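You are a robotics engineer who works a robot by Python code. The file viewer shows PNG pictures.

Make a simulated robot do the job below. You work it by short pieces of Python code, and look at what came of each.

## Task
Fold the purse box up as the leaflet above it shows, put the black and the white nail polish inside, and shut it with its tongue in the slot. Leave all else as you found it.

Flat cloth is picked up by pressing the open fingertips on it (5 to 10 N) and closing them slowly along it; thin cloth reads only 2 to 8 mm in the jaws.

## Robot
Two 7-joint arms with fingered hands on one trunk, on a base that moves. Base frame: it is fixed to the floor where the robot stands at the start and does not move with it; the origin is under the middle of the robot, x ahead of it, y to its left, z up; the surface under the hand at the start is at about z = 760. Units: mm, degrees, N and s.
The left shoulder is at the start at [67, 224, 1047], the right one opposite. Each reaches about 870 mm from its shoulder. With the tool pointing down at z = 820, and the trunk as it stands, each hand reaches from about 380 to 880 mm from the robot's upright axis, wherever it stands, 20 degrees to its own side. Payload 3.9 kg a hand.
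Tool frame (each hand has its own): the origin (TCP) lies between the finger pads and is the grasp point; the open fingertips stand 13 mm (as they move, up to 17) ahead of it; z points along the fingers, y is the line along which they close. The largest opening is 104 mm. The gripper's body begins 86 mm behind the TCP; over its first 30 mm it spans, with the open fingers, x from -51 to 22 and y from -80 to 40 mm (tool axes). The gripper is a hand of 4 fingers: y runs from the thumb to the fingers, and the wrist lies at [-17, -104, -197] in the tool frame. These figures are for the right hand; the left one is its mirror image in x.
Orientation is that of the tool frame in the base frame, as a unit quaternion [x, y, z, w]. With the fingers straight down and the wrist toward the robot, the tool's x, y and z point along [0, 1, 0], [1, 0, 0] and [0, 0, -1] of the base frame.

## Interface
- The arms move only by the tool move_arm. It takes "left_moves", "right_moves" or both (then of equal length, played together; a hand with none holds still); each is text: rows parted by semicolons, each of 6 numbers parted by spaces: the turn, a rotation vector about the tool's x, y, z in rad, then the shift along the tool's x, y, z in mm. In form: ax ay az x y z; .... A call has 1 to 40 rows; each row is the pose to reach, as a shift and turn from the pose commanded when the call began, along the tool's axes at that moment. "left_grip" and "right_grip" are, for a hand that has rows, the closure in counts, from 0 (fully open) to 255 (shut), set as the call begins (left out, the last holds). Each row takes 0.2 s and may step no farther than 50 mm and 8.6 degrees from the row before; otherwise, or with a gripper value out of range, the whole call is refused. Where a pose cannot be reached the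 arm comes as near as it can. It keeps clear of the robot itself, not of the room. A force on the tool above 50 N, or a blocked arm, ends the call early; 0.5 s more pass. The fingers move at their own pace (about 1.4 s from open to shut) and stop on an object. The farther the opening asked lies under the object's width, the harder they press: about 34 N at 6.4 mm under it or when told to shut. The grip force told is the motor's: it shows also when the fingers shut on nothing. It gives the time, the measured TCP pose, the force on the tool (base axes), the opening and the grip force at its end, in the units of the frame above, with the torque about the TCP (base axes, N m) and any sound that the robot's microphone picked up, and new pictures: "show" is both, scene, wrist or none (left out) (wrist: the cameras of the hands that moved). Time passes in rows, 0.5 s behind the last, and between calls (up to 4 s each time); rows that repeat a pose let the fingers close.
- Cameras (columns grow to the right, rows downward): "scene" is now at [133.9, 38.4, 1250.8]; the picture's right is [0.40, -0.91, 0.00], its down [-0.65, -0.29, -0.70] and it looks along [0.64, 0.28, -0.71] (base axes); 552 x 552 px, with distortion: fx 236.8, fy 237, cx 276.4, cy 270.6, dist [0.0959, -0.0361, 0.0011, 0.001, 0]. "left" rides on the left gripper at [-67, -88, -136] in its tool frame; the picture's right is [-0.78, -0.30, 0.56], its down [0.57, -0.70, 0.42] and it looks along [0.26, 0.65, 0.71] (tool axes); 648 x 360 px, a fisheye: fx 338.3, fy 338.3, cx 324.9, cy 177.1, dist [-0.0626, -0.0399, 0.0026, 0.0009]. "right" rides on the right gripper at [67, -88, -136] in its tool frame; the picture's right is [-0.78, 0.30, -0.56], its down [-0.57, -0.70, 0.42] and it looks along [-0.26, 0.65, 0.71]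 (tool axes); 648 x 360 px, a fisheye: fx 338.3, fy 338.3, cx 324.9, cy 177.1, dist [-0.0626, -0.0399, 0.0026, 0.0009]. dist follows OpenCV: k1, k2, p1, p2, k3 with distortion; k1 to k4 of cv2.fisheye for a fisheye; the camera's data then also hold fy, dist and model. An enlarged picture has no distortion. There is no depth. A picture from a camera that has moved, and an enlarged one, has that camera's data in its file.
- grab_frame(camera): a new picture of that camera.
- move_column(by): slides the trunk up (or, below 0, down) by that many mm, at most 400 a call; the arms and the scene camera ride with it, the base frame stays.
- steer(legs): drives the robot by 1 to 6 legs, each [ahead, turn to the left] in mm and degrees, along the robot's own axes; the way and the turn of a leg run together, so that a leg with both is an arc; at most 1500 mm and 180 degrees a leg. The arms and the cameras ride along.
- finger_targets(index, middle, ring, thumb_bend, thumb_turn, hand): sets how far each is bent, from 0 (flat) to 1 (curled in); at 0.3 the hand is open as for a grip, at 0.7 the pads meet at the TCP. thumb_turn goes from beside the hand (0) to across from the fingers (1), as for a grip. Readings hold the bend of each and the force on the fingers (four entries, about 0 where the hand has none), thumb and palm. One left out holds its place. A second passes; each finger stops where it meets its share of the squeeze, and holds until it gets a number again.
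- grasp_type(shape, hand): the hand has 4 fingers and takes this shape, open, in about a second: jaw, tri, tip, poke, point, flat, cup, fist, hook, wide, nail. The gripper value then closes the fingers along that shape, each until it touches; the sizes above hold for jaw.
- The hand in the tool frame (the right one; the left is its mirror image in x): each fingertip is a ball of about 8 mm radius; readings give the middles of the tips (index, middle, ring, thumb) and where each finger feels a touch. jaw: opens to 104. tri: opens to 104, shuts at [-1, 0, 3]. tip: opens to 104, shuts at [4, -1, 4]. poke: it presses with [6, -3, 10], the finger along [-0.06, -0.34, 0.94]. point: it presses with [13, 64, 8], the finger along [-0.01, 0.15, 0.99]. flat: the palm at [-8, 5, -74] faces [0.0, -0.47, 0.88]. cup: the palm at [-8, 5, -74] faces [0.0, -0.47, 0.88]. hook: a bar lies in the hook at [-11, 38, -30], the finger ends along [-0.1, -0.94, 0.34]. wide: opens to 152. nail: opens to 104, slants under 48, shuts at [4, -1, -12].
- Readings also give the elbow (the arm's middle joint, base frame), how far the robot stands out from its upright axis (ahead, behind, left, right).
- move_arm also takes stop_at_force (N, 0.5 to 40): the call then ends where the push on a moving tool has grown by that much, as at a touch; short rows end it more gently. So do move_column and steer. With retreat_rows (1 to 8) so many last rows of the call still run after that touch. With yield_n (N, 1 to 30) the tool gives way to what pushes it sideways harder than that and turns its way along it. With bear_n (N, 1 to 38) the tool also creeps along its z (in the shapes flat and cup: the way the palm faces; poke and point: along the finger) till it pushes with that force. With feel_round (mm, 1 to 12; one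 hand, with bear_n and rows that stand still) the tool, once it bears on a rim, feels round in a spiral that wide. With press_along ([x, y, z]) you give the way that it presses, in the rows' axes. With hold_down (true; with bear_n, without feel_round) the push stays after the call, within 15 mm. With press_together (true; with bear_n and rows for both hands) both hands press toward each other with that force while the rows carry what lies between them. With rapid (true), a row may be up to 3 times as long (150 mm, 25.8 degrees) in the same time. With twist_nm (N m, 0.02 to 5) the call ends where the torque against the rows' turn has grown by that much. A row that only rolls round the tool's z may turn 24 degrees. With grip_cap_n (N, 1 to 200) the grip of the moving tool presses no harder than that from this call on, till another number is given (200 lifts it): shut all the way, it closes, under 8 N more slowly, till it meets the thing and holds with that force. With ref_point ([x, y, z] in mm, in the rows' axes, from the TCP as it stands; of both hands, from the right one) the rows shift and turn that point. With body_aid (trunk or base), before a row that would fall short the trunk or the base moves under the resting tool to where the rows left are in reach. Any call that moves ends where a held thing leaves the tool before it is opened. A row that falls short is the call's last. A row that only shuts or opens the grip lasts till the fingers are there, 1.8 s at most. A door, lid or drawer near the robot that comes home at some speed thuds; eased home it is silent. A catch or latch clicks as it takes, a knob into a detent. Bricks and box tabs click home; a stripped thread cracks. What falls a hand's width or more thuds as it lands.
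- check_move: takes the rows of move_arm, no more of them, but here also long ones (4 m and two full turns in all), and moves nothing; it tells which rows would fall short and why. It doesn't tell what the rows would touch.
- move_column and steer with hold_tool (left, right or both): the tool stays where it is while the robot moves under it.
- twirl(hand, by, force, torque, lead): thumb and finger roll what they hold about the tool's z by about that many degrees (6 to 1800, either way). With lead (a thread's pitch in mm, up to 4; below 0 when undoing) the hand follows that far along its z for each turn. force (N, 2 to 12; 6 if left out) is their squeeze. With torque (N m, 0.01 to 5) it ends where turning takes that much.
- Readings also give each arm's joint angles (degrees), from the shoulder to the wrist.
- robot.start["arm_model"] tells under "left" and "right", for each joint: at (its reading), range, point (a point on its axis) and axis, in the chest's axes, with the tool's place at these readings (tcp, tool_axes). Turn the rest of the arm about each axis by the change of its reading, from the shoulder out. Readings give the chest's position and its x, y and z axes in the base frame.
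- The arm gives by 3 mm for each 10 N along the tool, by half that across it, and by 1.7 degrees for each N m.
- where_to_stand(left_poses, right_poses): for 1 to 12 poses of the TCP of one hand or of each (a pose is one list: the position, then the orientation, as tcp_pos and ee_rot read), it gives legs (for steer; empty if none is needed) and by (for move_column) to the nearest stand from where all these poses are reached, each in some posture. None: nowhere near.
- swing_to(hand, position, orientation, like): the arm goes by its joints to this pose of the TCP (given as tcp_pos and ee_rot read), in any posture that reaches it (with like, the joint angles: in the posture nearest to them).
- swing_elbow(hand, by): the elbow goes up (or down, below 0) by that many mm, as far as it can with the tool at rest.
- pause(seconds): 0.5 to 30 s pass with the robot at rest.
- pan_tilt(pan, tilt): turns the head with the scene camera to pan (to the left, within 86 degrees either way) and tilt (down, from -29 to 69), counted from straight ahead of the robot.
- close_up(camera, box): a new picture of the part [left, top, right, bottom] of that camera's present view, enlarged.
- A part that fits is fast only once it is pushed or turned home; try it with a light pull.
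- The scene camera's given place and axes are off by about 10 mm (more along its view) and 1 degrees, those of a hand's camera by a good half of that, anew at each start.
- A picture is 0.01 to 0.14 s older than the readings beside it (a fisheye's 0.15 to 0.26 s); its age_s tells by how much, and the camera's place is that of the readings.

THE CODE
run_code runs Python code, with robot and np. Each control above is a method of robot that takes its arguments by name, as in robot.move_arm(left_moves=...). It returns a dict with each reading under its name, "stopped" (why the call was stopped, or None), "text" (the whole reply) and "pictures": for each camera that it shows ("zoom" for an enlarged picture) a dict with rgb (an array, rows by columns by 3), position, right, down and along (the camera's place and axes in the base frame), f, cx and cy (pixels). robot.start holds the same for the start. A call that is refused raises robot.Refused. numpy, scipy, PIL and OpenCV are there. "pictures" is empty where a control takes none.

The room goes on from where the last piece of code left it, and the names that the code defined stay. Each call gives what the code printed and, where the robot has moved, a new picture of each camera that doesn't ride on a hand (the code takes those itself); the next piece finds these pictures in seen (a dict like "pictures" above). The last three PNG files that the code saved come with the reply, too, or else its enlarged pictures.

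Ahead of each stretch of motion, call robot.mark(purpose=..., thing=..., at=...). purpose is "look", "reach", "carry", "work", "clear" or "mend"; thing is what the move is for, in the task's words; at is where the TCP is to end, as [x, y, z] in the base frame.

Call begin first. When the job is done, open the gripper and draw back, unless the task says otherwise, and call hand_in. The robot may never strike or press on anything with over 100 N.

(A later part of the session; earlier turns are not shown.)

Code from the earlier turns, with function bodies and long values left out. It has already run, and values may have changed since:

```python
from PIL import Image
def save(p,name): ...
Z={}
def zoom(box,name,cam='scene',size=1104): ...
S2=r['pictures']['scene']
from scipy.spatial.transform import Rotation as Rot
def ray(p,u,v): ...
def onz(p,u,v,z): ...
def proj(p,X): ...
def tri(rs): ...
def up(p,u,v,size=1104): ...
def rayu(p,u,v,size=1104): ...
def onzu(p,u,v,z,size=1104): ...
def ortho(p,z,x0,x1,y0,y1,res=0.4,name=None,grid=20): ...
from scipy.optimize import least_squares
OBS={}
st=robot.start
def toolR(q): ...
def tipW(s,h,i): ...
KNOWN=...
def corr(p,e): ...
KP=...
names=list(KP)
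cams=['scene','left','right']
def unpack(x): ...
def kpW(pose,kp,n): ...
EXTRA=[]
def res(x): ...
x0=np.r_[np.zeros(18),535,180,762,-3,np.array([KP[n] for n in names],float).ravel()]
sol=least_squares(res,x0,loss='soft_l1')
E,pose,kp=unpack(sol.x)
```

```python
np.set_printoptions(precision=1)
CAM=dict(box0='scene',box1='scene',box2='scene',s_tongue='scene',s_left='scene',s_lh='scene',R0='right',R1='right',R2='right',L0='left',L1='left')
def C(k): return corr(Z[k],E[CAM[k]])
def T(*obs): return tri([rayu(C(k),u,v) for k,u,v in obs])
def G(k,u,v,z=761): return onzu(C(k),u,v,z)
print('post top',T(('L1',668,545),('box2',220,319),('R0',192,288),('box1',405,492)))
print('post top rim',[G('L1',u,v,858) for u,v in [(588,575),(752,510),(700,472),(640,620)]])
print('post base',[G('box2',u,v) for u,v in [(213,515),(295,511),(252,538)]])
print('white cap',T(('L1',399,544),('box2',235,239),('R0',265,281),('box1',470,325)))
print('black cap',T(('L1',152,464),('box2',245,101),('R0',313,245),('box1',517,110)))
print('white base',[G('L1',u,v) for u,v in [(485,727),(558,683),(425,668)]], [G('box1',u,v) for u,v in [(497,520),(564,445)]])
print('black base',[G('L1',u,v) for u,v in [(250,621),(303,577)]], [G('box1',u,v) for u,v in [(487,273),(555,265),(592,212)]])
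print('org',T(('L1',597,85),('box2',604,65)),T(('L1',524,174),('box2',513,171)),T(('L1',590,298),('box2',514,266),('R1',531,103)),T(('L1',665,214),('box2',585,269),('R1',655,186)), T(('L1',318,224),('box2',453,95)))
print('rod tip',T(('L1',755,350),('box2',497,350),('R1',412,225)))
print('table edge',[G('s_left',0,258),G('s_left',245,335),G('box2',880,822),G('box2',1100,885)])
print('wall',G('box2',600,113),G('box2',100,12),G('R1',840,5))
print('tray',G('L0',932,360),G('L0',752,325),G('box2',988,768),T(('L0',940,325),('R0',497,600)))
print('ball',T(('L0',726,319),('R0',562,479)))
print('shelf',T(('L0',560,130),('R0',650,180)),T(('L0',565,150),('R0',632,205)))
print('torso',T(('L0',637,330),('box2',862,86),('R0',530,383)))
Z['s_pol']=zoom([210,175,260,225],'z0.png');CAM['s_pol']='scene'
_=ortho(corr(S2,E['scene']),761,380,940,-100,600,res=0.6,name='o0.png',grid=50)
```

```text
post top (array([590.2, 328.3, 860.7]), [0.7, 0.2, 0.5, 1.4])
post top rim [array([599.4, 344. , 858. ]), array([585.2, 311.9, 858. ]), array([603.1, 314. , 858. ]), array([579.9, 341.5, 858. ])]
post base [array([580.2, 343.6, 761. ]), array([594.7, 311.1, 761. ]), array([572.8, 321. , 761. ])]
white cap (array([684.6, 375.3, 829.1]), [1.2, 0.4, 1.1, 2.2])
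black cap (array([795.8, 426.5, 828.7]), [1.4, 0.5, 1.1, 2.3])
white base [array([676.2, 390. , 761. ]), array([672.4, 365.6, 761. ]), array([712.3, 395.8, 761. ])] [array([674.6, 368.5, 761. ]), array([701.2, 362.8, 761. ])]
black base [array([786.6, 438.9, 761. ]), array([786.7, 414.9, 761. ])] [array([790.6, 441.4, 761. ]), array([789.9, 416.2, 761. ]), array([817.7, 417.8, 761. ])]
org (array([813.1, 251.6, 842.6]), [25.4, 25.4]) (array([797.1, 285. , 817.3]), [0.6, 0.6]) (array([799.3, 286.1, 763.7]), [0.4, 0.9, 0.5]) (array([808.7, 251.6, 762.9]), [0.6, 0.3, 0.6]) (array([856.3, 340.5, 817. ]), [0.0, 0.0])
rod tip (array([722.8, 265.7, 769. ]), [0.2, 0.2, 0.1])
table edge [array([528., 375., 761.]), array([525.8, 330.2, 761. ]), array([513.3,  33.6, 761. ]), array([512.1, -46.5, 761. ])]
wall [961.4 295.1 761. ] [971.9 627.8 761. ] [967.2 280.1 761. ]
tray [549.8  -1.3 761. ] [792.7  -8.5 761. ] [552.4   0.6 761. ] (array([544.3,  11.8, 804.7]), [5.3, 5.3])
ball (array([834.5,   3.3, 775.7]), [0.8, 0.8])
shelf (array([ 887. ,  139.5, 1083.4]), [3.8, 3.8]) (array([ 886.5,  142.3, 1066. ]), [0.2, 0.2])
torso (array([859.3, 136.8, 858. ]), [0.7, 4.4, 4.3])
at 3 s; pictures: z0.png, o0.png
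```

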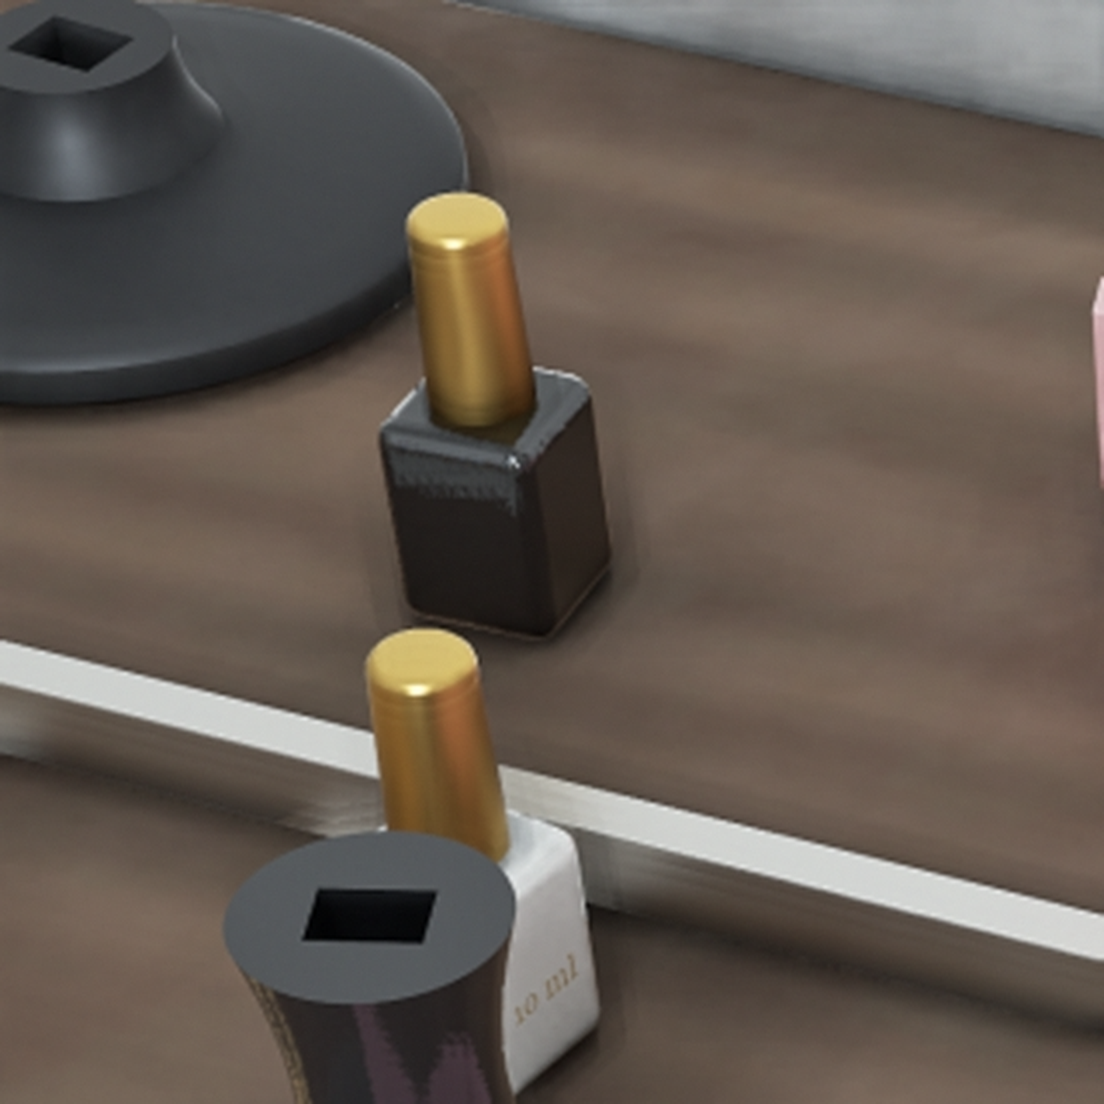

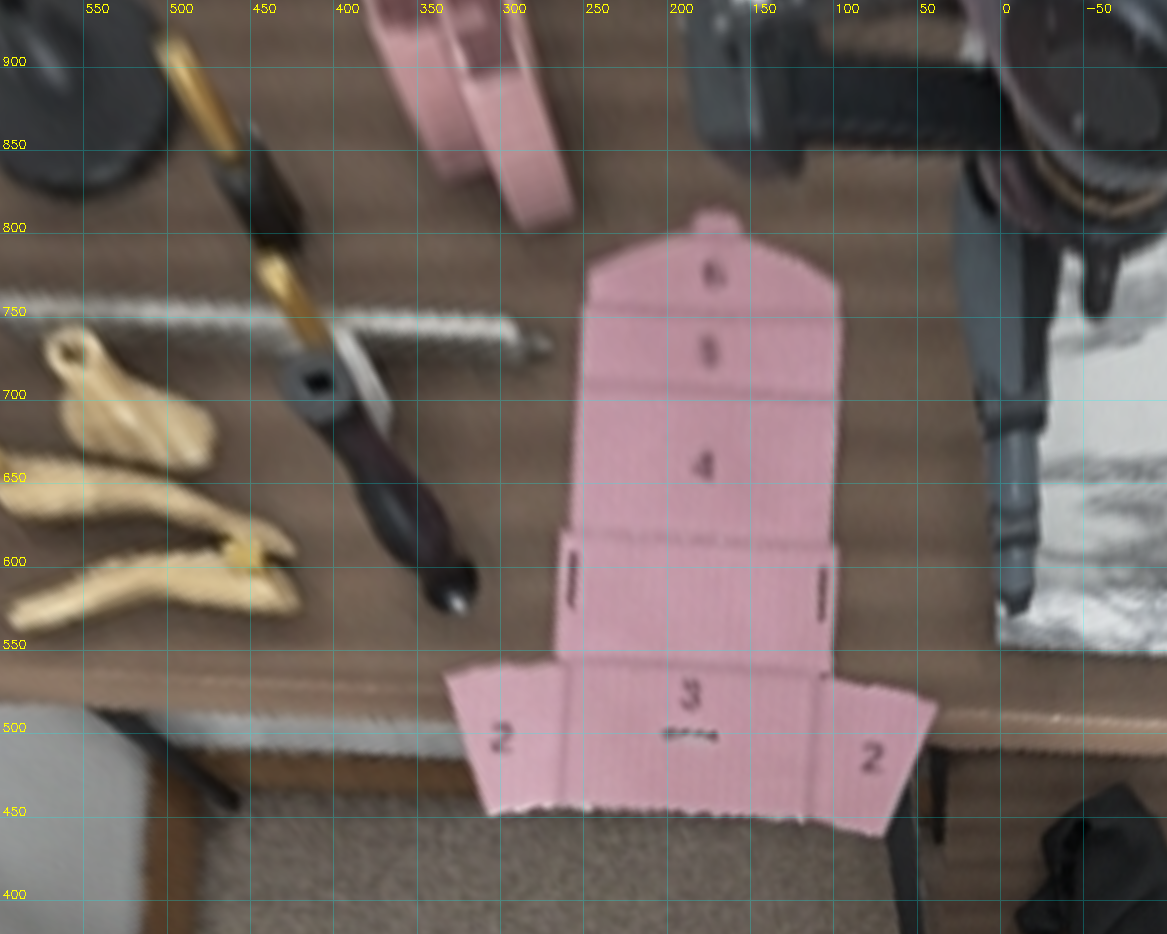

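```python
from scipy.spatial.transform import Slerp
from scipy.interpolate import PchipInterpolator
def Rz(a): return Rot.from_euler('z',a,degrees=True).as_matrix()
def Ry(a): return Rot.from_euler('y',a,degrees=True).as_matrix()
def Rx(a): return Rot.from_euler('x',a,degrees=True).as_matrix()
RD=np.array([[0,1,0],[1,0,0],[0,0,-1.]]).T
BOX=dict(o=np.array([535.9,182.4,761.0]),yaw=-3.25)
def B(u,v,h): return BOX['o']+Rz(BOX['yaw'])@np.array([u,v,h],float)
def toB(X): return Rz(-BOX['yaw'])@(np.array(X)-BOX['o'])
def RB(M): return Rz(BOX['yaw'])@M
CMD={'left':(np.array(st['left_tcp_pos'],float),RD.copy()),'right':(np.array(st['right_tcp_pos'],float),RD.copy())}
LAST=dict(st)
def rows_of(h,poses):
    p0,R0_=CMD[h]; out=[]
    for p,R in poses:
        out.append(' '.join('%.5f'%a for a in Rot.from_matrix(R0_.T@R).as_rotvec())+' '+' '.join('%.2f'%a for a in R0_.T@(p-p0)))
    return '; '.join(out)
def path(h,wps,step=35,astep=7,n=None,ref=None,start=None,ease=True,smooth=True):
    """wps: (position of the tool point ref, R). Gives TCP poses, eased at both ends."""
    ref=np.zeros(3) if ref is None else np.array(ref,float)
    p0,R0_=start or CMD[h]
    P=np.array([p0+R0_@ref]+[np.array(w[0],float) for w in wps]); Rs=Rot.from_matrix(np.array([R0_]+[w[1] for w in wps]))
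    tc=P-Rs.apply(ref)
    d=np.maximum(np.maximum(np.linalg.norm(np.diff(P,axis=0),axis=1),np.linalg.norm(np.diff(tc,axis=0),axis=1))/step,np.degrees((Rs[:-1].inv()*Rs[1:]).magnitude())/astep)+1e-4
    s=np.r_[0,np.cumsum(d)]; sl=Slerp(s,Rs)
    fp=PchipInterpolator(s,P) if smooth and len(P)>2 else (lambda t:np.stack([np.interp(t,s,P[:,i]) for i in range(3)],1))
    N=n or int(np.ceil(s[-1]+(1.6 if ease else 0)))
    while True:
        w=np.ones(N)
        if ease and N>=4: w[0]=w[-1]=0.4; w[1]=w[-2]=0.8
        t=np.clip(np.cumsum(w)/w.sum()*s[-1],0,s[-1]); RR=sl(t); PP=fp(t)-RR.apply(ref)
        out=[(PP[i],RR[i].as_matrix()) for i in range(N)]
        al=[(p0,R0_)]+out
        ok=all(np.linalg.norm(a[0]-b[0])<49 and np.degrees(Rot.from_matrix(a[1].T@b[1]).magnitude())<8.5 for a,b in zip(al,al[1:]))
        if ok or n: return out
        N+=1
def chk(**ps):
    r=robot.check_move(**{h+'_moves':rows_of(h,p) for h,p in ps.items()}); print(r['text']); return r
# arm model
AM=st['arm_model']
def fk(h,q,chest=None):
    m=AM[h]; R=np.eye(3); t=np.zeros(3); pts=[]
    for i in range(7):
        a=R@np.array(m['axis'][i]); c=R@np.array(m['point'][i])+t; pts.append(c)
        Q=Rot.from_rotvec(a/np.linalg.norm(a)*np.radians(q[i]-m['at'][i])).as_matrix()
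        R=Q@R; t=Q@(t-c)+c
    ch=np.array(LAST['chest position'] if chest is None else chest)
    return R@np.array(m['tcp'])+t+ch,R@np.array(m['tool_axes']).T,np.array(pts)+ch
def ik(h,p,R,q0,chest=None,w=0.02):
    lo,hi=np.array(AM[h]['range']).T
    def f(q):
        a,b,_=fk(h,q,chest); return np.r_[a-p,Rot.from_matrix(b.T@R).as_rotvec()*300,(q-q0)*w,0.3*np.maximum(0,np.abs(q-(lo+hi)/2)-((hi-lo)/2-12))]
    s=least_squares(f,np.clip(q0,lo+.1,hi-.1),bounds=(lo,hi)); return s.x,np.linalg.norm(s.fun[:6])
def simq(h,poses,q0=None,chest=None,every=4):
    q=np.array(LAST[h+'_joint angles'] if q0 is None else q0,float)
    for i,(p,R) in enumerate(poses):
        q,e=ik(h,p,R,q,chest)
        if i%every==0 or i==len(poses)-1:
            pts=fk(h,q,chest)[2]; print(i,q.round(0),'err %.1f'%e,'elbow',pts[3].round(0),'wrist',pts[5].round(0))
    return q
FT_L=np.array([-13,105,-19.])
def Rpoint(roll,yaw=0,pitch=0): return RB(Rz(yaw)@Ry(pitch)@Rx(roll)@Ry(-62)@RD)
print(Rpoint(0)@np.array([0,.88,.47]),Rpoint(-90)@np.array([0,-.47,.88]))
for roll in (0,-45,-90):
    print('roll',roll)
    R=Rpoint(roll)
    pl=path('left',[(B(-120,150,-20),R),(B(-47,122,-15),R),(B(-47,60,48),R),(B(-120,60,48),R),(B(-120,-122,-15),R),(B(-47,-122,-15),R),(B(-47,-60,48),R)],ref=FT_L,step=48,astep=8.4)
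    print(len(pl)); simq('left',pl,every=5); chk(left=pl[:40])
```

```text
[ 0.8 -0.   0.6] [ 0.5 -0.9 -0. ]
roll 0
32
0 [-26.  69.  44. 137.  73. -80.  26.] err 0.1 elbow [  9. 499. 969.] wrist [ 315.  435. 1132.]
5 [-63.  46.  12. 135.  -4.  -7.  49.] err 0.2 elbow [-157.  402.  966.] wrist [176. 424. 870.]
10 [-42.   6.   6. 102. -24.  36.  34.] err 0.0 elbow [-113.  242.  816.] wrist [162. 392. 671.]
15 [-33.  -2.   0. 102. -27.  31.  26.] err 0.0 elbow [-64. 203. 786.] wrist [242. 317. 674.]
20 [-51.  -7.  -8. 115. -30.  35.  24.] err 0.0 elbow [-132.  162.  838.] wrist [163. 277. 702.]
25 [-52. -11. -31. 103. -11.  39. -14.] err 0.0 elbow [-126.  130.  845.] wrist [156. 112. 644.]
30 [-41.  -7. -27. 113.  -1.  22. -17.] err 0.0 elbow [-95. 161. 811.] wrist [233. 156. 694.]
31 [-42.  -6. -26. 116.  -1.  20. -16.] err 0.0 elbow [-99. 168. 812.] wrist [233. 169. 707.]
left hand would fall short: row 3, 4, 5, 6, 7, 8, 9, 10, 11, 12, 13, 14, 15, 16, 17, 18, 19, 20, 21, 22, 23, 24, 25, 26, 27, 28, 29, 30, 31, 32 (row 3: joint 4, 6 at its end (1 is at the shoulder); short by 24.0 mm and 3.0 degrees; another posture of the arm reaches the last pose; with body_aid the robot looks for a place from which the rows are in reach)
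left fingertips at the last pose, as now bent (base frame): [[484.0, 127.0, 758.0], [486.0, 150.0, 758.0], [484.0, 174.0, 760.0], [427.0, 142.0, 654.0]]
roll -45
32
0 [-24.  68.  44. 137.  74. -81.  27.] err 0.1 elbow [ 14. 499. 965.] wrist [ 317.  436. 1134.]
5 [-63.  45.  18. 144.  32. -18.  36.] err 0.4 elbow [-159.  399.  965.] wrist [183. 421. 893.]
10 [-49.   5.   0. 113. -28.  24.  72.] err 0.0 elbow [-141.  226.  837.] wrist [153. 352. 706.]
15 [-34. -11.  -3. 101. -23.  28.  59.] err 0.0 elbow [-60. 159. 792.] wrist [238. 267. 655.]
20 [-56.  -2. -24. 124.   1.  24.  31.] err 0.0 elbow [-155.  173.  857.] wrist [161. 211. 715.]
25 [-50.  -9. -43. 104.  16.  39.   1.] err 0.0 elbow [-125.  135.  842.] wrist [152.  34. 654.]
30 [-43. -10. -37. 115.  30.  23. -10.] err 0.0 elbow [-96. 141. 818.] wrist [228.  74. 702.]
31 [-44. -10. -36. 119.  29.  19. -10.] err 0.0 elbow [-102.  140.  822.] wrist [228.  89. 716.]
left hand would fall short: row 3, 4, 5, 6, 7, 8, 9, 10, 11, 12, 13, 14 (row 3: joint 4 at its end (1 is at the shoulder); short by 31.0 mm and 4.0 degrees; another posture of the arm reaches the last pose; with body_aid the robot looks for a place from which the rows are in reach)
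left fingertips at the last pose, as now bent (base frame): [[482.0, 91.0, 772.0], [484.0, 107.0, 756.0], [481.0, 126.0, 740.0], [420.0, 29.0, 690.0]]
roll -90
38
0 [-20.  68.  42. 136.  74. -85.  27.] err 0.1 elbow [ 27. 499. 958.] wrist [ 323.  436. 1141.]
5 [-66.  62.  38. 144.  61. -28.  42.] err 18.7 elbow [-116.  457. 1026.] wrist [231. 450. 964.]
10 [-56.  27.  13. 125. -72.  19. 154.] err 0.1 elbow [-168.  327.  897.] wrist [162. 390. 829.]
15 [-52. -11.   4. 117. -61.  29. 133.] err 0.0 elbow [-129.  147.  841.] wrist [153. 311. 737.]
20 [-43. -11. -14. 117. -10.  11.  86.] err 0.0 elbow [-92. 144. 814.] wrist [230. 227. 715.]
25 [-64. -10. -36. 136.   4.  10.  60.] err 0.3 elbow [-162.  119.  889.] wrist [165. 162. 779.]
30 [-49.  -0. -53. 121.  53.  36.   8.] err 0.0 elbow [-136.  176.  838.] wrist [149.   4. 724.]
35 [-42. -11. -45. 119.  63.  26.  -3.] err 0.0 elbow [-92. 133. 818.] wrist [224.  -1. 740.]
37 [-48. -11. -42. 131.  78.  16. -19.] err 0.0 elbow [-111.  129.  833.] wrist [225.  38. 779.]
left hand would fall short: row 4, 5, 6, 7, 8, 9, 10, 11, 12, 13, 14, 15, 16, 17, 18, 19, 21, 26, 27 (row 4: joint 1, 4 at its end (1 is at the shoulder); short by 18.0 mm and 3.0 degrees; another posture of the arm reaches the last pose; with body_aid the robot looks for a place from which the rows are in reach)
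left fingertips at the last pose, as now bent (base frame): [[481.0, 75.0, 808.0], [482.0, 76.0, 785.0], [479.0, 78.0, 761.0], [417.0, -25.0, 796.0]]
at 3 s; pictures: scene
```

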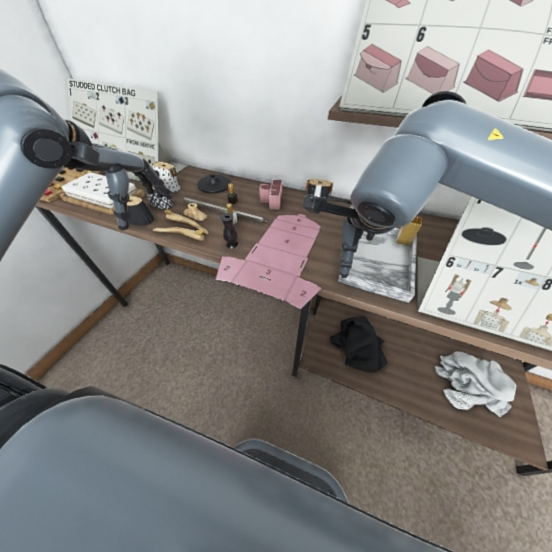

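```python
def Rpoint(roll,yaw=0,pitch=0): return RB(Rz(yaw)@Ry(pitch)@Rx(roll)@Ry(-28)@RD)
print(Rpoint(0)@np.array([0,.88,.47]),Rpoint(-90)@np.array([0,-.47,.88]))
for roll in (0,-45,-80):
    print('roll',roll)
    R=Rpoint(roll)
    pl=path('left',[(B(-100,150,-20),R),(B(-47,122,-15),R),(B(-47,60,48),R),(B(-110,60,48),R),(B(-110,-122,-15),R),(B(-47,-122,-15),R),(B(-47,-60,48),R)],ref=FT_L,step=48,astep=8.4)
    print(len(pl)); simq('left',pl,every=5); chk(left=pl[:40])
PK_R=np.array([6,-3,10.])
for yaw,tilt in ((90,0),(90,12),(70,10)):
    R=RB(Ry(tilt)@Rz(yaw)@RD)
    pr=path('right',[(B(55,0,40),R),(B(55,0,2),R)],ref=PK_R)
    print('hold',yaw,tilt,len(pr)); simq('right',pr,every=40); chk(right=pr)
```

```text
[ 1.  -0.1 -0. ] [-0.1 -1.  -0. ]
roll 0
30
0 [-24.  69.  43. 137.  74. -82.  26.] err 0.1 elbow [ 16. 499. 966.] wrist [ 319.  435. 1134.]
5 [-60.  51.  20. 144.  31. -31.  25.] err 0.5 elbow [-136.  426.  973.] wrist [209. 420. 916.]
10 [-54.  35.  -2. 130.  -4.  -8.  33.] err 0.0 elbow [-151.  359.  900.] wrist [180. 380. 799.]
15 [-41.  75. -16. 137. -45. -37. 102.] err 0.1 elbow [-26. 495. 989.] wrist [222. 290. 867.]
20 [-48.  45. -32. 138. -62. -35.  81.] err 0.1 elbow [-123.  395.  900.] wrist [155. 204. 836.]
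25 [-32.  20. -44. 124. -60. -40.  62.] err 0.0 elbow [-76. 293. 801.] wrist [213. 108. 804.]
29 [-34.  27. -37. 139. -43. -44.  49.] err 0.2 elbow [-83. 326. 817.] wrist [219. 170. 867.]
left hand would fall short: row 4, 5, 6, 7, 8, 9, 10, 11, 12, 13, 14, 15, 16, 17, 18, 19, 20, 21, 22, 23, 24, 25, 26, 27, 28, 29, 30 (row 4: the arm would meet the robot's body; short by 16.0 mm and 1.0 degrees; another posture of the arm reaches the last pose; with body_aid the robot looks for a place from which the rows are in reach)
left fingertips at the last pose, as now bent (base frame): [[456.0, 129.0, 768.0], [458.0, 152.0, 767.0], [458.0, 176.0, 771.0], [351.0, 147.0, 714.0]]
roll -45
30
0 [-22.  67.  43. 136.  74. -83.  26.] err 0.1 elbow [ 19. 497. 959.] wrist [ 319.  439. 1133.]
5 [-55.  44.  27. 142.  69. -38.  11.] err 0.2 elbow [-137.  406.  935.] wrist [210. 454. 903.]
10 [-51.  30.  13. 131. 101. -27. -23.] err 0.0 elbow [-144.  350.  883.] wrist [181. 414. 761.]
15 [-44.  46. -12. 133. -20.  -4.  96.] err 0.0 elbow [-101.  412.  897.] wrist [226. 323. 829.]
20 [-55.  25. -20. 131. -64.   5. 115.] err 0.0 elbow [-167.  308.  885.] wrist [157. 239. 798.]
25 [-37.  17. -37. 120. -55. -11.  98.] err 0.0 elbow [-98. 277. 811.] wrist [214. 141. 766.]
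29 [-32.  42. -34. 133. -47. -21. 112.] err 0.0 elbow [-62. 396. 849.] wrist [221. 203. 829.]
every row is in reach
left fingertips at the last pose, as now bent (base frame): [[454.0, 100.0, 779.0], [456.0, 115.0, 763.0], [456.0, 135.0, 748.0], [346.0, 76.0, 732.0]]
roll -80
32
0 [-18.  67.  41. 135.  74. -86.  26.] err 0.1 elbow [ 30. 497. 952.] wrist [ 324.  440. 1139.]
5 [-54.  52.  38. 140.  83. -44.  18.] err 0.2 elbow [-117.  439.  963.] wrist [233. 477. 951.]
10 [-50.  35.  23. 130. 109. -38.  -6.] err 0.0 elbow [-137.  377.  898.] wrist [190. 463. 798.]
15 [-41.  22.  13. 123. 118. -37. -10.] err 0.0 elbow [-109.  325.  835.] wrist [218. 397. 724.]
20 [-56.  44.   9. 140. 153. -17. -35.] err 0.2 elbow [-144.  400.  936.] wrist [166. 326. 790.]
25 [-44.  28. -25. 132. 151.  -6. -64.] err 0.0 elbow [-122.  332.  849.] wrist [155. 155. 730.]
30 [-29.  42. -22. 137. 153.   8. -48.] err 0.1 elbow [-47. 402. 845.] wrist [221. 188. 775.]
31 [-30.  46. -19. 140. 153.   9. -44.] err 0.2 elbow [-45. 418. 860.] wrist [221. 203. 790.]
every row is in reach
left fingertips at the last pose, as now bent (base frame): [[453.0, 88.0, 801.0], [455.0, 91.0, 778.0], [453.0, 99.0, 755.0], [345.0, 43.0, 779.0]]
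hold 90 0 16
0 [  80.   49.  -58.  109. -120.   90. -109.] err 0.0 elbow [ 348. -350. 1074.] wrist [ 406.  -14. 1108.]
15 [ 102.   24. -108.   79.  -90.   18. -172.] err 127.9 elbow [ 376. -206. 1122.] wrist [468.  72. 945.]
right hand would fall short: row 9, 10, 11, 12, 13, 14, 15, 16 (row 9: joint 7 at its end (1 is at the shoulder); short by 4.0 mm and 2.0 degrees; another posture of the arm reaches the last pose; with body_aid the robot looks for a place from which the rows are in reach)
right fingertips at the last pose, as now bent (base frame): [[590.0, 242.0, 770.0], [613.0, 242.0, 769.0], [637.0, 240.0, 773.0], [595.0, 123.0, 772.0]]
hold 90 12 16
0 [  80.   49.  -58.  109. -120.   90. -109.] err 0.0 elbow [ 348. -351. 1073.] wrist [ 407.  -15. 1108.]
15 [  92.   27.  -95.   79.  -90.   29. -172.] err 164.6 elbow [ 381. -229. 1080.] wrist [472.  76. 957.]
right hand would fall short: row 9, 10, 11, 12, 13, 14, 15, 16 (row 9: joint 7 at its end (1 is at the shoulder); short by 11.0 mm and 5.0 degrees; another posture of the arm reaches the last pose; with body_aid the robot looks for a place from which the rows are in reach)
right fingertips at the last pose, as now bent (base frame): [[591.0, 242.0, 771.0], [614.0, 242.0, 765.0], [638.0, 240.0, 764.0], [597.0, 123.0, 771.0]]
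hold 70 10 13
0 [  80.   49.  -58.  109. -120.   90. -109.] err 0.0 elbow [ 349. -348. 1073.] wrist [ 408.  -12. 1108.]
12 [  86.   23.  -85.   68.  -90.   41. -172.] err 86.7 elbow [ 381. -223. 1046.] wrist [515.  83. 971.]
right hand would fall short: row 9, 10, 11, 12, 13 (row 9: joint 7 at its end (1 is at the shoulder); short by 17.0 mm and 6.0 degrees; another posture of the arm reaches the last pose; with body_aid the robot looks for a place from which the rows are in reach)
right fingertips at the last pose, as now bent (base frame): [[612.0, 239.0, 767.0], [633.0, 231.0, 762.0], [655.0, 221.0, 762.0], [577.0, 125.0, 774.0]]
at 3 s; pictures: scene
```

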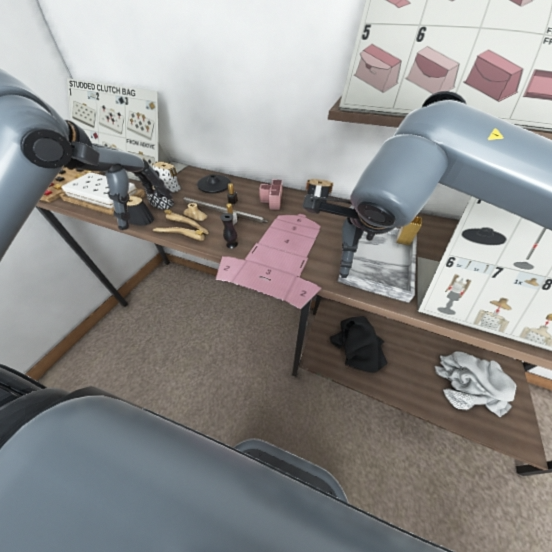

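```python
rng=np.random.default_rng(0)
def allik(h,p,R,chest=None,n=30):
    lo,hi=np.array(AM[h]['range']).T; out=[]
    for i in range(n):
        q,e=ik(h,p,R,rng.uniform(lo,hi),chest,w=0.001)
        if e<1: out.append(q)
    return out
R=RB(Ry(-12)@Rz(90)@RD); print(R[:,2])
R=RB(Ry(12)@Rz(90)@RD); print(R[:,2])
for yaw in (90,70):
  R=RB(Ry(8)@Rz(yaw)@RD)
  p=B(55,0,2)-R@PK_R
  print('yaw',yaw)
  for q in sorted(allik('right',p,R),key=lambda q:q[2]): print(q.round(0),fk('right',q)[2][3].round(0))
print('base front',[onzu(C('R0'),u,v,250) for u,v in [(240,795),(380,850)]],T(('R0',168,891),('L0',1010,785)))
```

```text
[ 0.2 -0.  -1. ]
[-0.2  0.  -1. ]
yaw 90
[ 106.   -8. -142.   24. -158.  -59.  -65.] [ 341.  -67. 1074.]
[  98.    4. -135.   34.   13.   54.  104.] [ 367. -126. 1059.]
[  98.    4. -135.   34.   13.   54.  104.] [ 367. -126. 1059.]
[  89.    4. -108.   25.  -20.   59.  112.] [ 366. -132. 1023.]
[ 84.   3. -91.  21. -40.  63. 115.] [ 362. -128. 1008.]
[ 71.  -2. -38.  46.  74. -74. -38.] [ 349. -129.  962.]
[ 70.  -3. -37.  46.  72. -75. -39.] [ 347. -127.  960.]
[ 69.  -5. -32.  45.  67. -77. -40.] [ 343. -119.  955.]
[ 68. -11. -19.  43.  54. -81. -43.] [ 331. -100.  949.]
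[  72.  -11.    9.   21. -144.   78.  115.] [ 343. -106.  971.]
[  72.  -11.    9.   21. -144.   78.  115.] [ 343. -106.  971.]
[101. -22. 136.  16. -77. -72. -68.] [ 328.  -49. 1044.]
[101. -22. 136.  16. -77. -72. -68.] [ 328.  -49. 1044.]
[101. -22. 136.  16. -77. -72. -68.] [ 328.  -49. 1044.]
yaw 70
[ 118.   -4. -142.   47. -157.  -39.  -49.] [ 332.  -67. 1135.]
[ 118.   -4. -142.   47. -157.  -39.  -49.] [ 332.  -67. 1135.]
[ 118.   -4. -142.   47. -157.  -39.  -49.] [ 332.  -67. 1135.]
[ 107.   10. -135.   55.   11.   34.  122.] [ 368. -141. 1113.]
[ 107.   10. -135.   55.   11.   34.  122.] [ 368. -141. 1113.]
[ 107.   10. -135.   55.   11.   34.  122.] [ 368. -141. 1113.]
[ 103.   12. -127.   52.   -3.   35.  129.] [ 373. -154. 1098.]
[ 94.  16. -94.  65. 115. -39.  -7.] [ 378. -176. 1077.]
[ 86.  17. -82.  66.  99. -46.  -3.] [ 379. -190. 1038.]
[ 82.  16. -77.  66.  94. -49.  -3.] [ 377. -193. 1023.]
[ 74.  13. -64.  65.  80. -58.  -4.] [ 368. -190.  980.]
[ 71.   7. -51.  40. -99.  62. 150.] [ 361. -169.  968.]
[ 60.  -3. -35.  62.  51. -74. -13.] [ 330. -142.  914.]
[ 58.  -7. -28.  61.  44. -77. -16.] [ 319. -126.  907.]
[ 57. -11. -23.  59.  39. -79. -18.] [ 311. -112.  903.]
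base front [array([249.6, 130. , 250. ]), array([ 233.2, -138.9,  250. ])] (array([147.3, 121.1, 264.3]), [0.7, 0.7])
at 3 s; pictures: none, as the robot has not moved
```

```python
RH=RB(Ry(6)@Rz(72)@RD)
HOLD=B(52,8,2)
pre=B(40,-25,150)-RH@PK_R
q1,e=ik('right',pre,RH,np.array([90,20,-88,70,107,-45,-5.]));print(q1,e,pre)
q0=np.array(st['right_joint angles'])
for t in np.linspace(0,1,9):
    p,R,pts=fk('right',q0+(q1-q0)*t); print(round(t,2),p.round(0),'cam',(p+R@np.array([67,-88,-136])).round(0),'wrist',pts[5].round(0))
q2,e=ik('right',HOLD-RH@PK_R,RH,q1);print(q2,e,fk('right',q2)[2][3])
for roll in (-55,-70):
  for yw in (0,8):
    R=Rpoint(roll);R2=Rpoint(roll,yw)
    pl=path('left',[(B(-110,135,-10),R),(B(-47,122,-15),R),(B(-47,60,48),R),(B(-108,75,40),R),(B(-108,-122,-15),R2),(B(-47,-122,-15),R2),(B(-47,-60,48),R2),(B(-108,-70,30),R2),(B(-108,0,-15),R),(B(-60,0,-15),R),(B(0,0,60),R)],ref=FT_L,step=48,astep=8.4)
    print(roll,yw,len(pl)); _=chk(left=pl[:40])
```

```text
[100.6  30.4 -81.2  79.6 110.7 -51.7  -0.4] 0.002538084374765797 [582.1 155.7 920.3]
0.0 [505.  -2. 911.] cam [ 418.   65. 1047.] wrist [ 401.  -18. 1107.]
0.12 [417. 103. 938.] cam [ 401.   97. 1113.] wrist [ 401.   -6. 1132.]
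0.25 [ 367.  183. 1034.] cam [ 433.  106. 1177.] wrist [ 415.    4. 1159.]
0.38 [ 396.  229. 1148.] cam [ 499.   98. 1202.] wrist [ 442.   13. 1180.]
0.5 [ 495.  243. 1214.] cam [ 561.   84. 1178.] wrist [ 478.   22. 1190.]
0.62 [ 611.  230. 1196.] cam [ 586.   73. 1124.] wrist [ 515.   29. 1187.]
0.75 [ 681.  203. 1106.] cam [ 570.   71. 1075.] wrist [ 548.   36. 1171.]
0.88 [668. 175. 995.] cam [ 534.   80. 1055.] wrist [ 571.   43. 1146.]
1.0 [582. 156. 920.] cam [ 502.   97. 1065.] wrist [ 580.   51. 1117.]
[ 90.   16.3 -87.7  66.1 104.9 -41.6  -5.4] 0.004082731046110752 [ 379.3 -182.2 1056.4]
-55 0 38
left hand would fall short: row 3, 4, 5, 6, 7, 8, 9 (row 3: joint 1, 4 at its end (1 is at the shoulder); short by 8.0 mm and 1.0 degrees; another posture of the arm reaches the last pose; with body_aid the robot looks for a place from which the rows are in reach)
left fingertips at the last pose, as now bent (base frame): [[504.0, 152.0, 796.0], [506.0, 165.0, 777.0], [505.0, 182.0, 760.0], [396.0, 121.0, 756.0]]
-55 8 38
left hand would fall short: row 3, 4, 5, 6, 7, 8, 9 (row 3: joint 1, 4 at its end (1 is at the shoulder); short by 9.0 mm and 1.0 degrees; another posture of the arm reaches the last pose; with body_aid the robot looks for a place from which the rows are in reach)
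left fingertips at the last pose, as now bent (base frame): [[504.0, 152.0, 796.0], [506.0, 165.0, 777.0], [505.0, 182.0, 760.0], [396.0, 121.0, 756.0]]
-70 0 40
left hand would fall short: row 5, 6 (row 5: joint 1, 4 at its end (1 is at the shoulder); short by 32.0 mm and 6.0 degrees; another posture of the arm reaches the last pose; with body_aid the robot looks for a place from which the rows are in reach)
left fingertips at the last pose, as now bent (base frame): [[504.0, 147.0, 806.0], [506.0, 154.0, 784.0], [504.0, 166.0, 763.0], [395.0, 106.0, 776.0]]
-70 8 40
left hand would fall short: row 5, 6 (row 5: joint 1, 4 at its end (1 is at the shoulder); short by 32.0 mm and 6.0 degrees; another posture of the arm reaches the last pose; with body_aid the robot looks for a place from which the rows are in reach)
left fingertips at the last pose, as now bent (base frame): [[504.0, 147.0, 806.0], [506.0, 154.0, 784.0], [504.0, 166.0, 763.0], [395.0, 106.0, 776.0]]
at 3 s; pictures: scene
```

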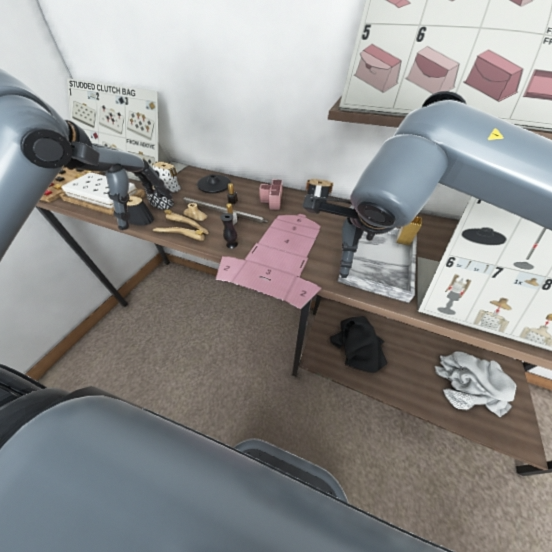

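```python
def show(r,hs=('left','right')):
    global LAST
    LAST=r
    print('t',r['time_s'],'stopped:',r['stopped'])
    for h in hs:
        p=np.array(r[h+'_tcp_pos']);R=toolR(r[h+'_ee_rot'])
        print(h,'tcp',p,'off cmd',p-CMD[h][0],'%.1f deg'%np.degrees(Rot.from_matrix(R.T@CMD[h][1]).magnitude()),'F',r[h+'_wrist_force'],'M',r[h+'_ft_torque'],'w',r[h+'_grip_width'],'ff',r[h+'_finger forces'],'q',np.round(r[h+'_joint angles']).astype(int))
    known=('time_s','left_','right_','trunk travel','robot x','stands out','chest ','head pan')
    for l in r['text'].split('\n'):
        if not l.startswith(known) or 'mean' in l or 'touch' in l: print('  >',l)
def sync(h,r=None):
    r=r or LAST; CMD[h]=(np.array(r[h+'_tcp_pos'],float),toolR(r[h+'_ee_rot']))
def mv(left=None,right=None,**kw):
    ps={h:list(p) for h,p in (('left',left),('right',right)) if p is not None}
    n=max(len(p) for p in ps.values())
    for p in ps.values(): p+= [p[-1]]*(n-len(p))
    r=robot.move_arm(**{h+'_moves':rows_of(h,p) for h,p in ps.items()},**kw)
    for h,p in ps.items(): CMD[h]=p[-1]
    show(r,tuple(ps))
    if r['stopped'] or 'bear_n' in kw:
        for h in ps: sync(h,r)
    return r
def quat(R): return Rot.from_matrix(R).as_quat().tolist()
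pre=B(30,-60,150)-RH@PK_R
q1,e=ik('right',pre,RH,np.array([90,20,-88,70,107,-45,-5.]));print(q1,e,pre)
robot.mark(purpose='reach',thing='purse box (floor, to hold it down)',at=(HOLD-RH@PK_R).tolist())
r=robot.grasp_type(shape='poke',hand='right'); print(r['right_fingertips'],r['right_bend'])
r=robot.swing_to(hand='right',position=pre.tolist(),orientation=quat(RH),like=q1.tolist())
CMD['right']=(pre,RH); show(r)
robot.mark(purpose='reach',thing='purse box (left side flap 2)',at=(B(-47,122,-15)-Rpoint(-60)@FT_L).tolist())
r=robot.finger_targets(index=0,middle=1,ring=1,hand='left'); show(r); print(r['left_fingertips'],r['left_bend'],r['left_shape'])
def snap(k,cam,box=None,name=None,size=1104):
    p=robot.close_up(camera=cam,box=box)['pictures']['zoom'] if box else robot.grab_frame(camera=cam)['pictures'][cam]
    Z[k]=p;CAM[k]=cam
    if name:
        a=p['rgb'];Image.fromarray(a).resize((size,int(round(size*a.shape[0]/a.shape[1]))),Image.LANCZOS).save(name)
    return p
snap('r3','right',None,'r.png',1296);snap('l3','left',None,'l.png',1296)
```

```text
[ 99.8  38.  -81.8  88.6 110.4 -50.4   0.8] 0.0045946318913027305 [570.1 121.4 920.3]
[[6.4, -6.2, 0.7], [-11.1, -3.0, -41.1], [-29.9, -7.3, -50.6], [18.7, 2.8, -32.2]] [0.73, 0.9, 0.93, 1.0, 0.85]
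t 9.7 stopped: None
left tcp [438.2 417.9 959. ] off cmd [-0.1  0.2 -0.2] 0.2 deg F [-0.7, 0.5, 0.2] M [0.0, 0.0, -0.02] w 103.6 ff [0.1, 0.0, 0.0, 0.1, 0.1, 0.0] q [ -8  64  36 134  70 -94  24]
right tcp [571.5 121.9 920.6] off cmd [1.4 0.5 0.3] 0.4 deg F [0.0, 0.8, 1.0] M [-0.01, -0.03, -0.02] w 0.0 ff [0.0, 0.0, 0.0, 0.1, 0.0, 0.0] q [ 97  38 -79  89 106 -52   2]
t 10.9 stopped: None
left tcp [438.5 417.9 959. ] off cmd [ 0.2  0.2 -0.2] 0.2 deg F [0.0, 0.2, -0.2] M [0.01, 0.01, 0.01] w 122.3 ff [0.0, 0.0, 0.1, 0.0, 0.0, 0.1] q [ -8  64  36 134  70 -94  24]
right tcp [571.7 122.2 920.6] off cmd [1.6 0.8 0.3] 0.2 deg F [-0.1, -0.7, -0.1] M [0.02, 0.0, 0.01] w 0.0 ff [0.0, 0.0, 0.0, 0.0, 0.0, 0.0] q [ 97  38 -79  89 106 -52   2]
  > left_mean force: [-0.05, 0.02, 0.04]
  > right_mean force: [0.22, 0.01, -0.08]
[[-13.9, 75.4, -6.5], [11.3, 4.8, -7.1], [30.2, 5.0, -4.8], [-0.3, -59.6, 0.1]] [0.16, 0.74, 0.72, 0.34, 0.98] fingers
at 11 s; pictures: scene, r.png, l.png
```

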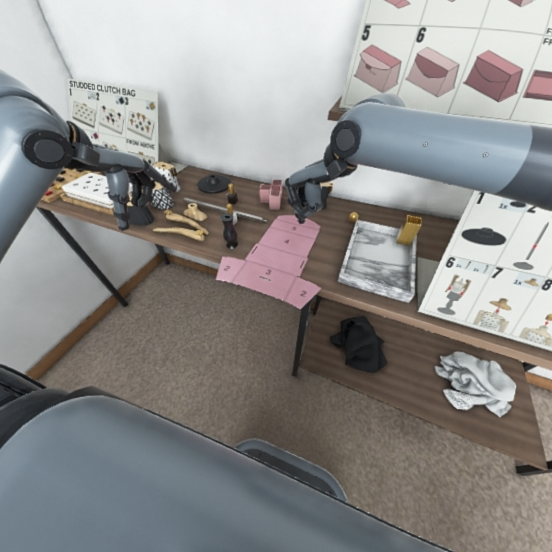

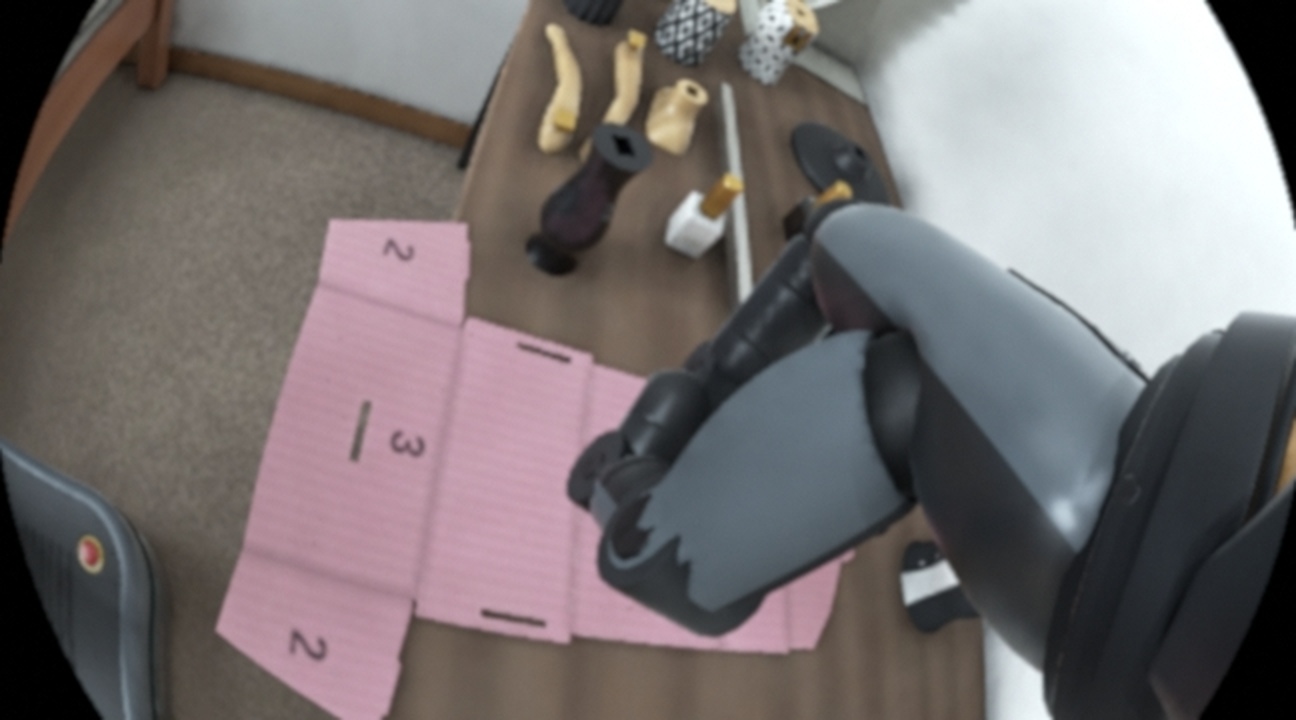

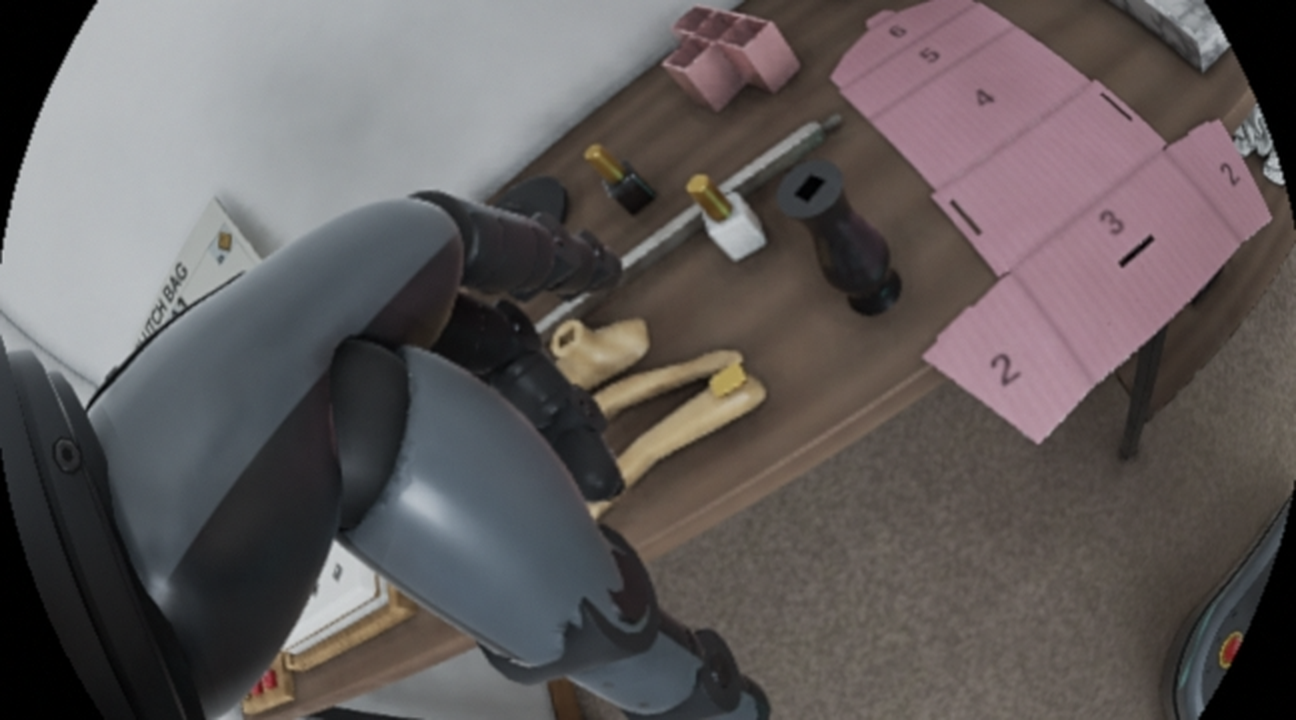

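```python
r=robot.grab_frame(camera='left'); print(r.keys()); print(r['text'])
save(r['pictures']['left'],'l.png')
snap('r4','right',[100,100,350,350],'z0.png')
snap('s4','scene',[80,130,190,240],'z1.png')
```

```text
dict_keys(['stopped', 'text', 'taken', 'pictures'])
taken
at 11 s; pictures: l.png, z0.png, z1.png
```

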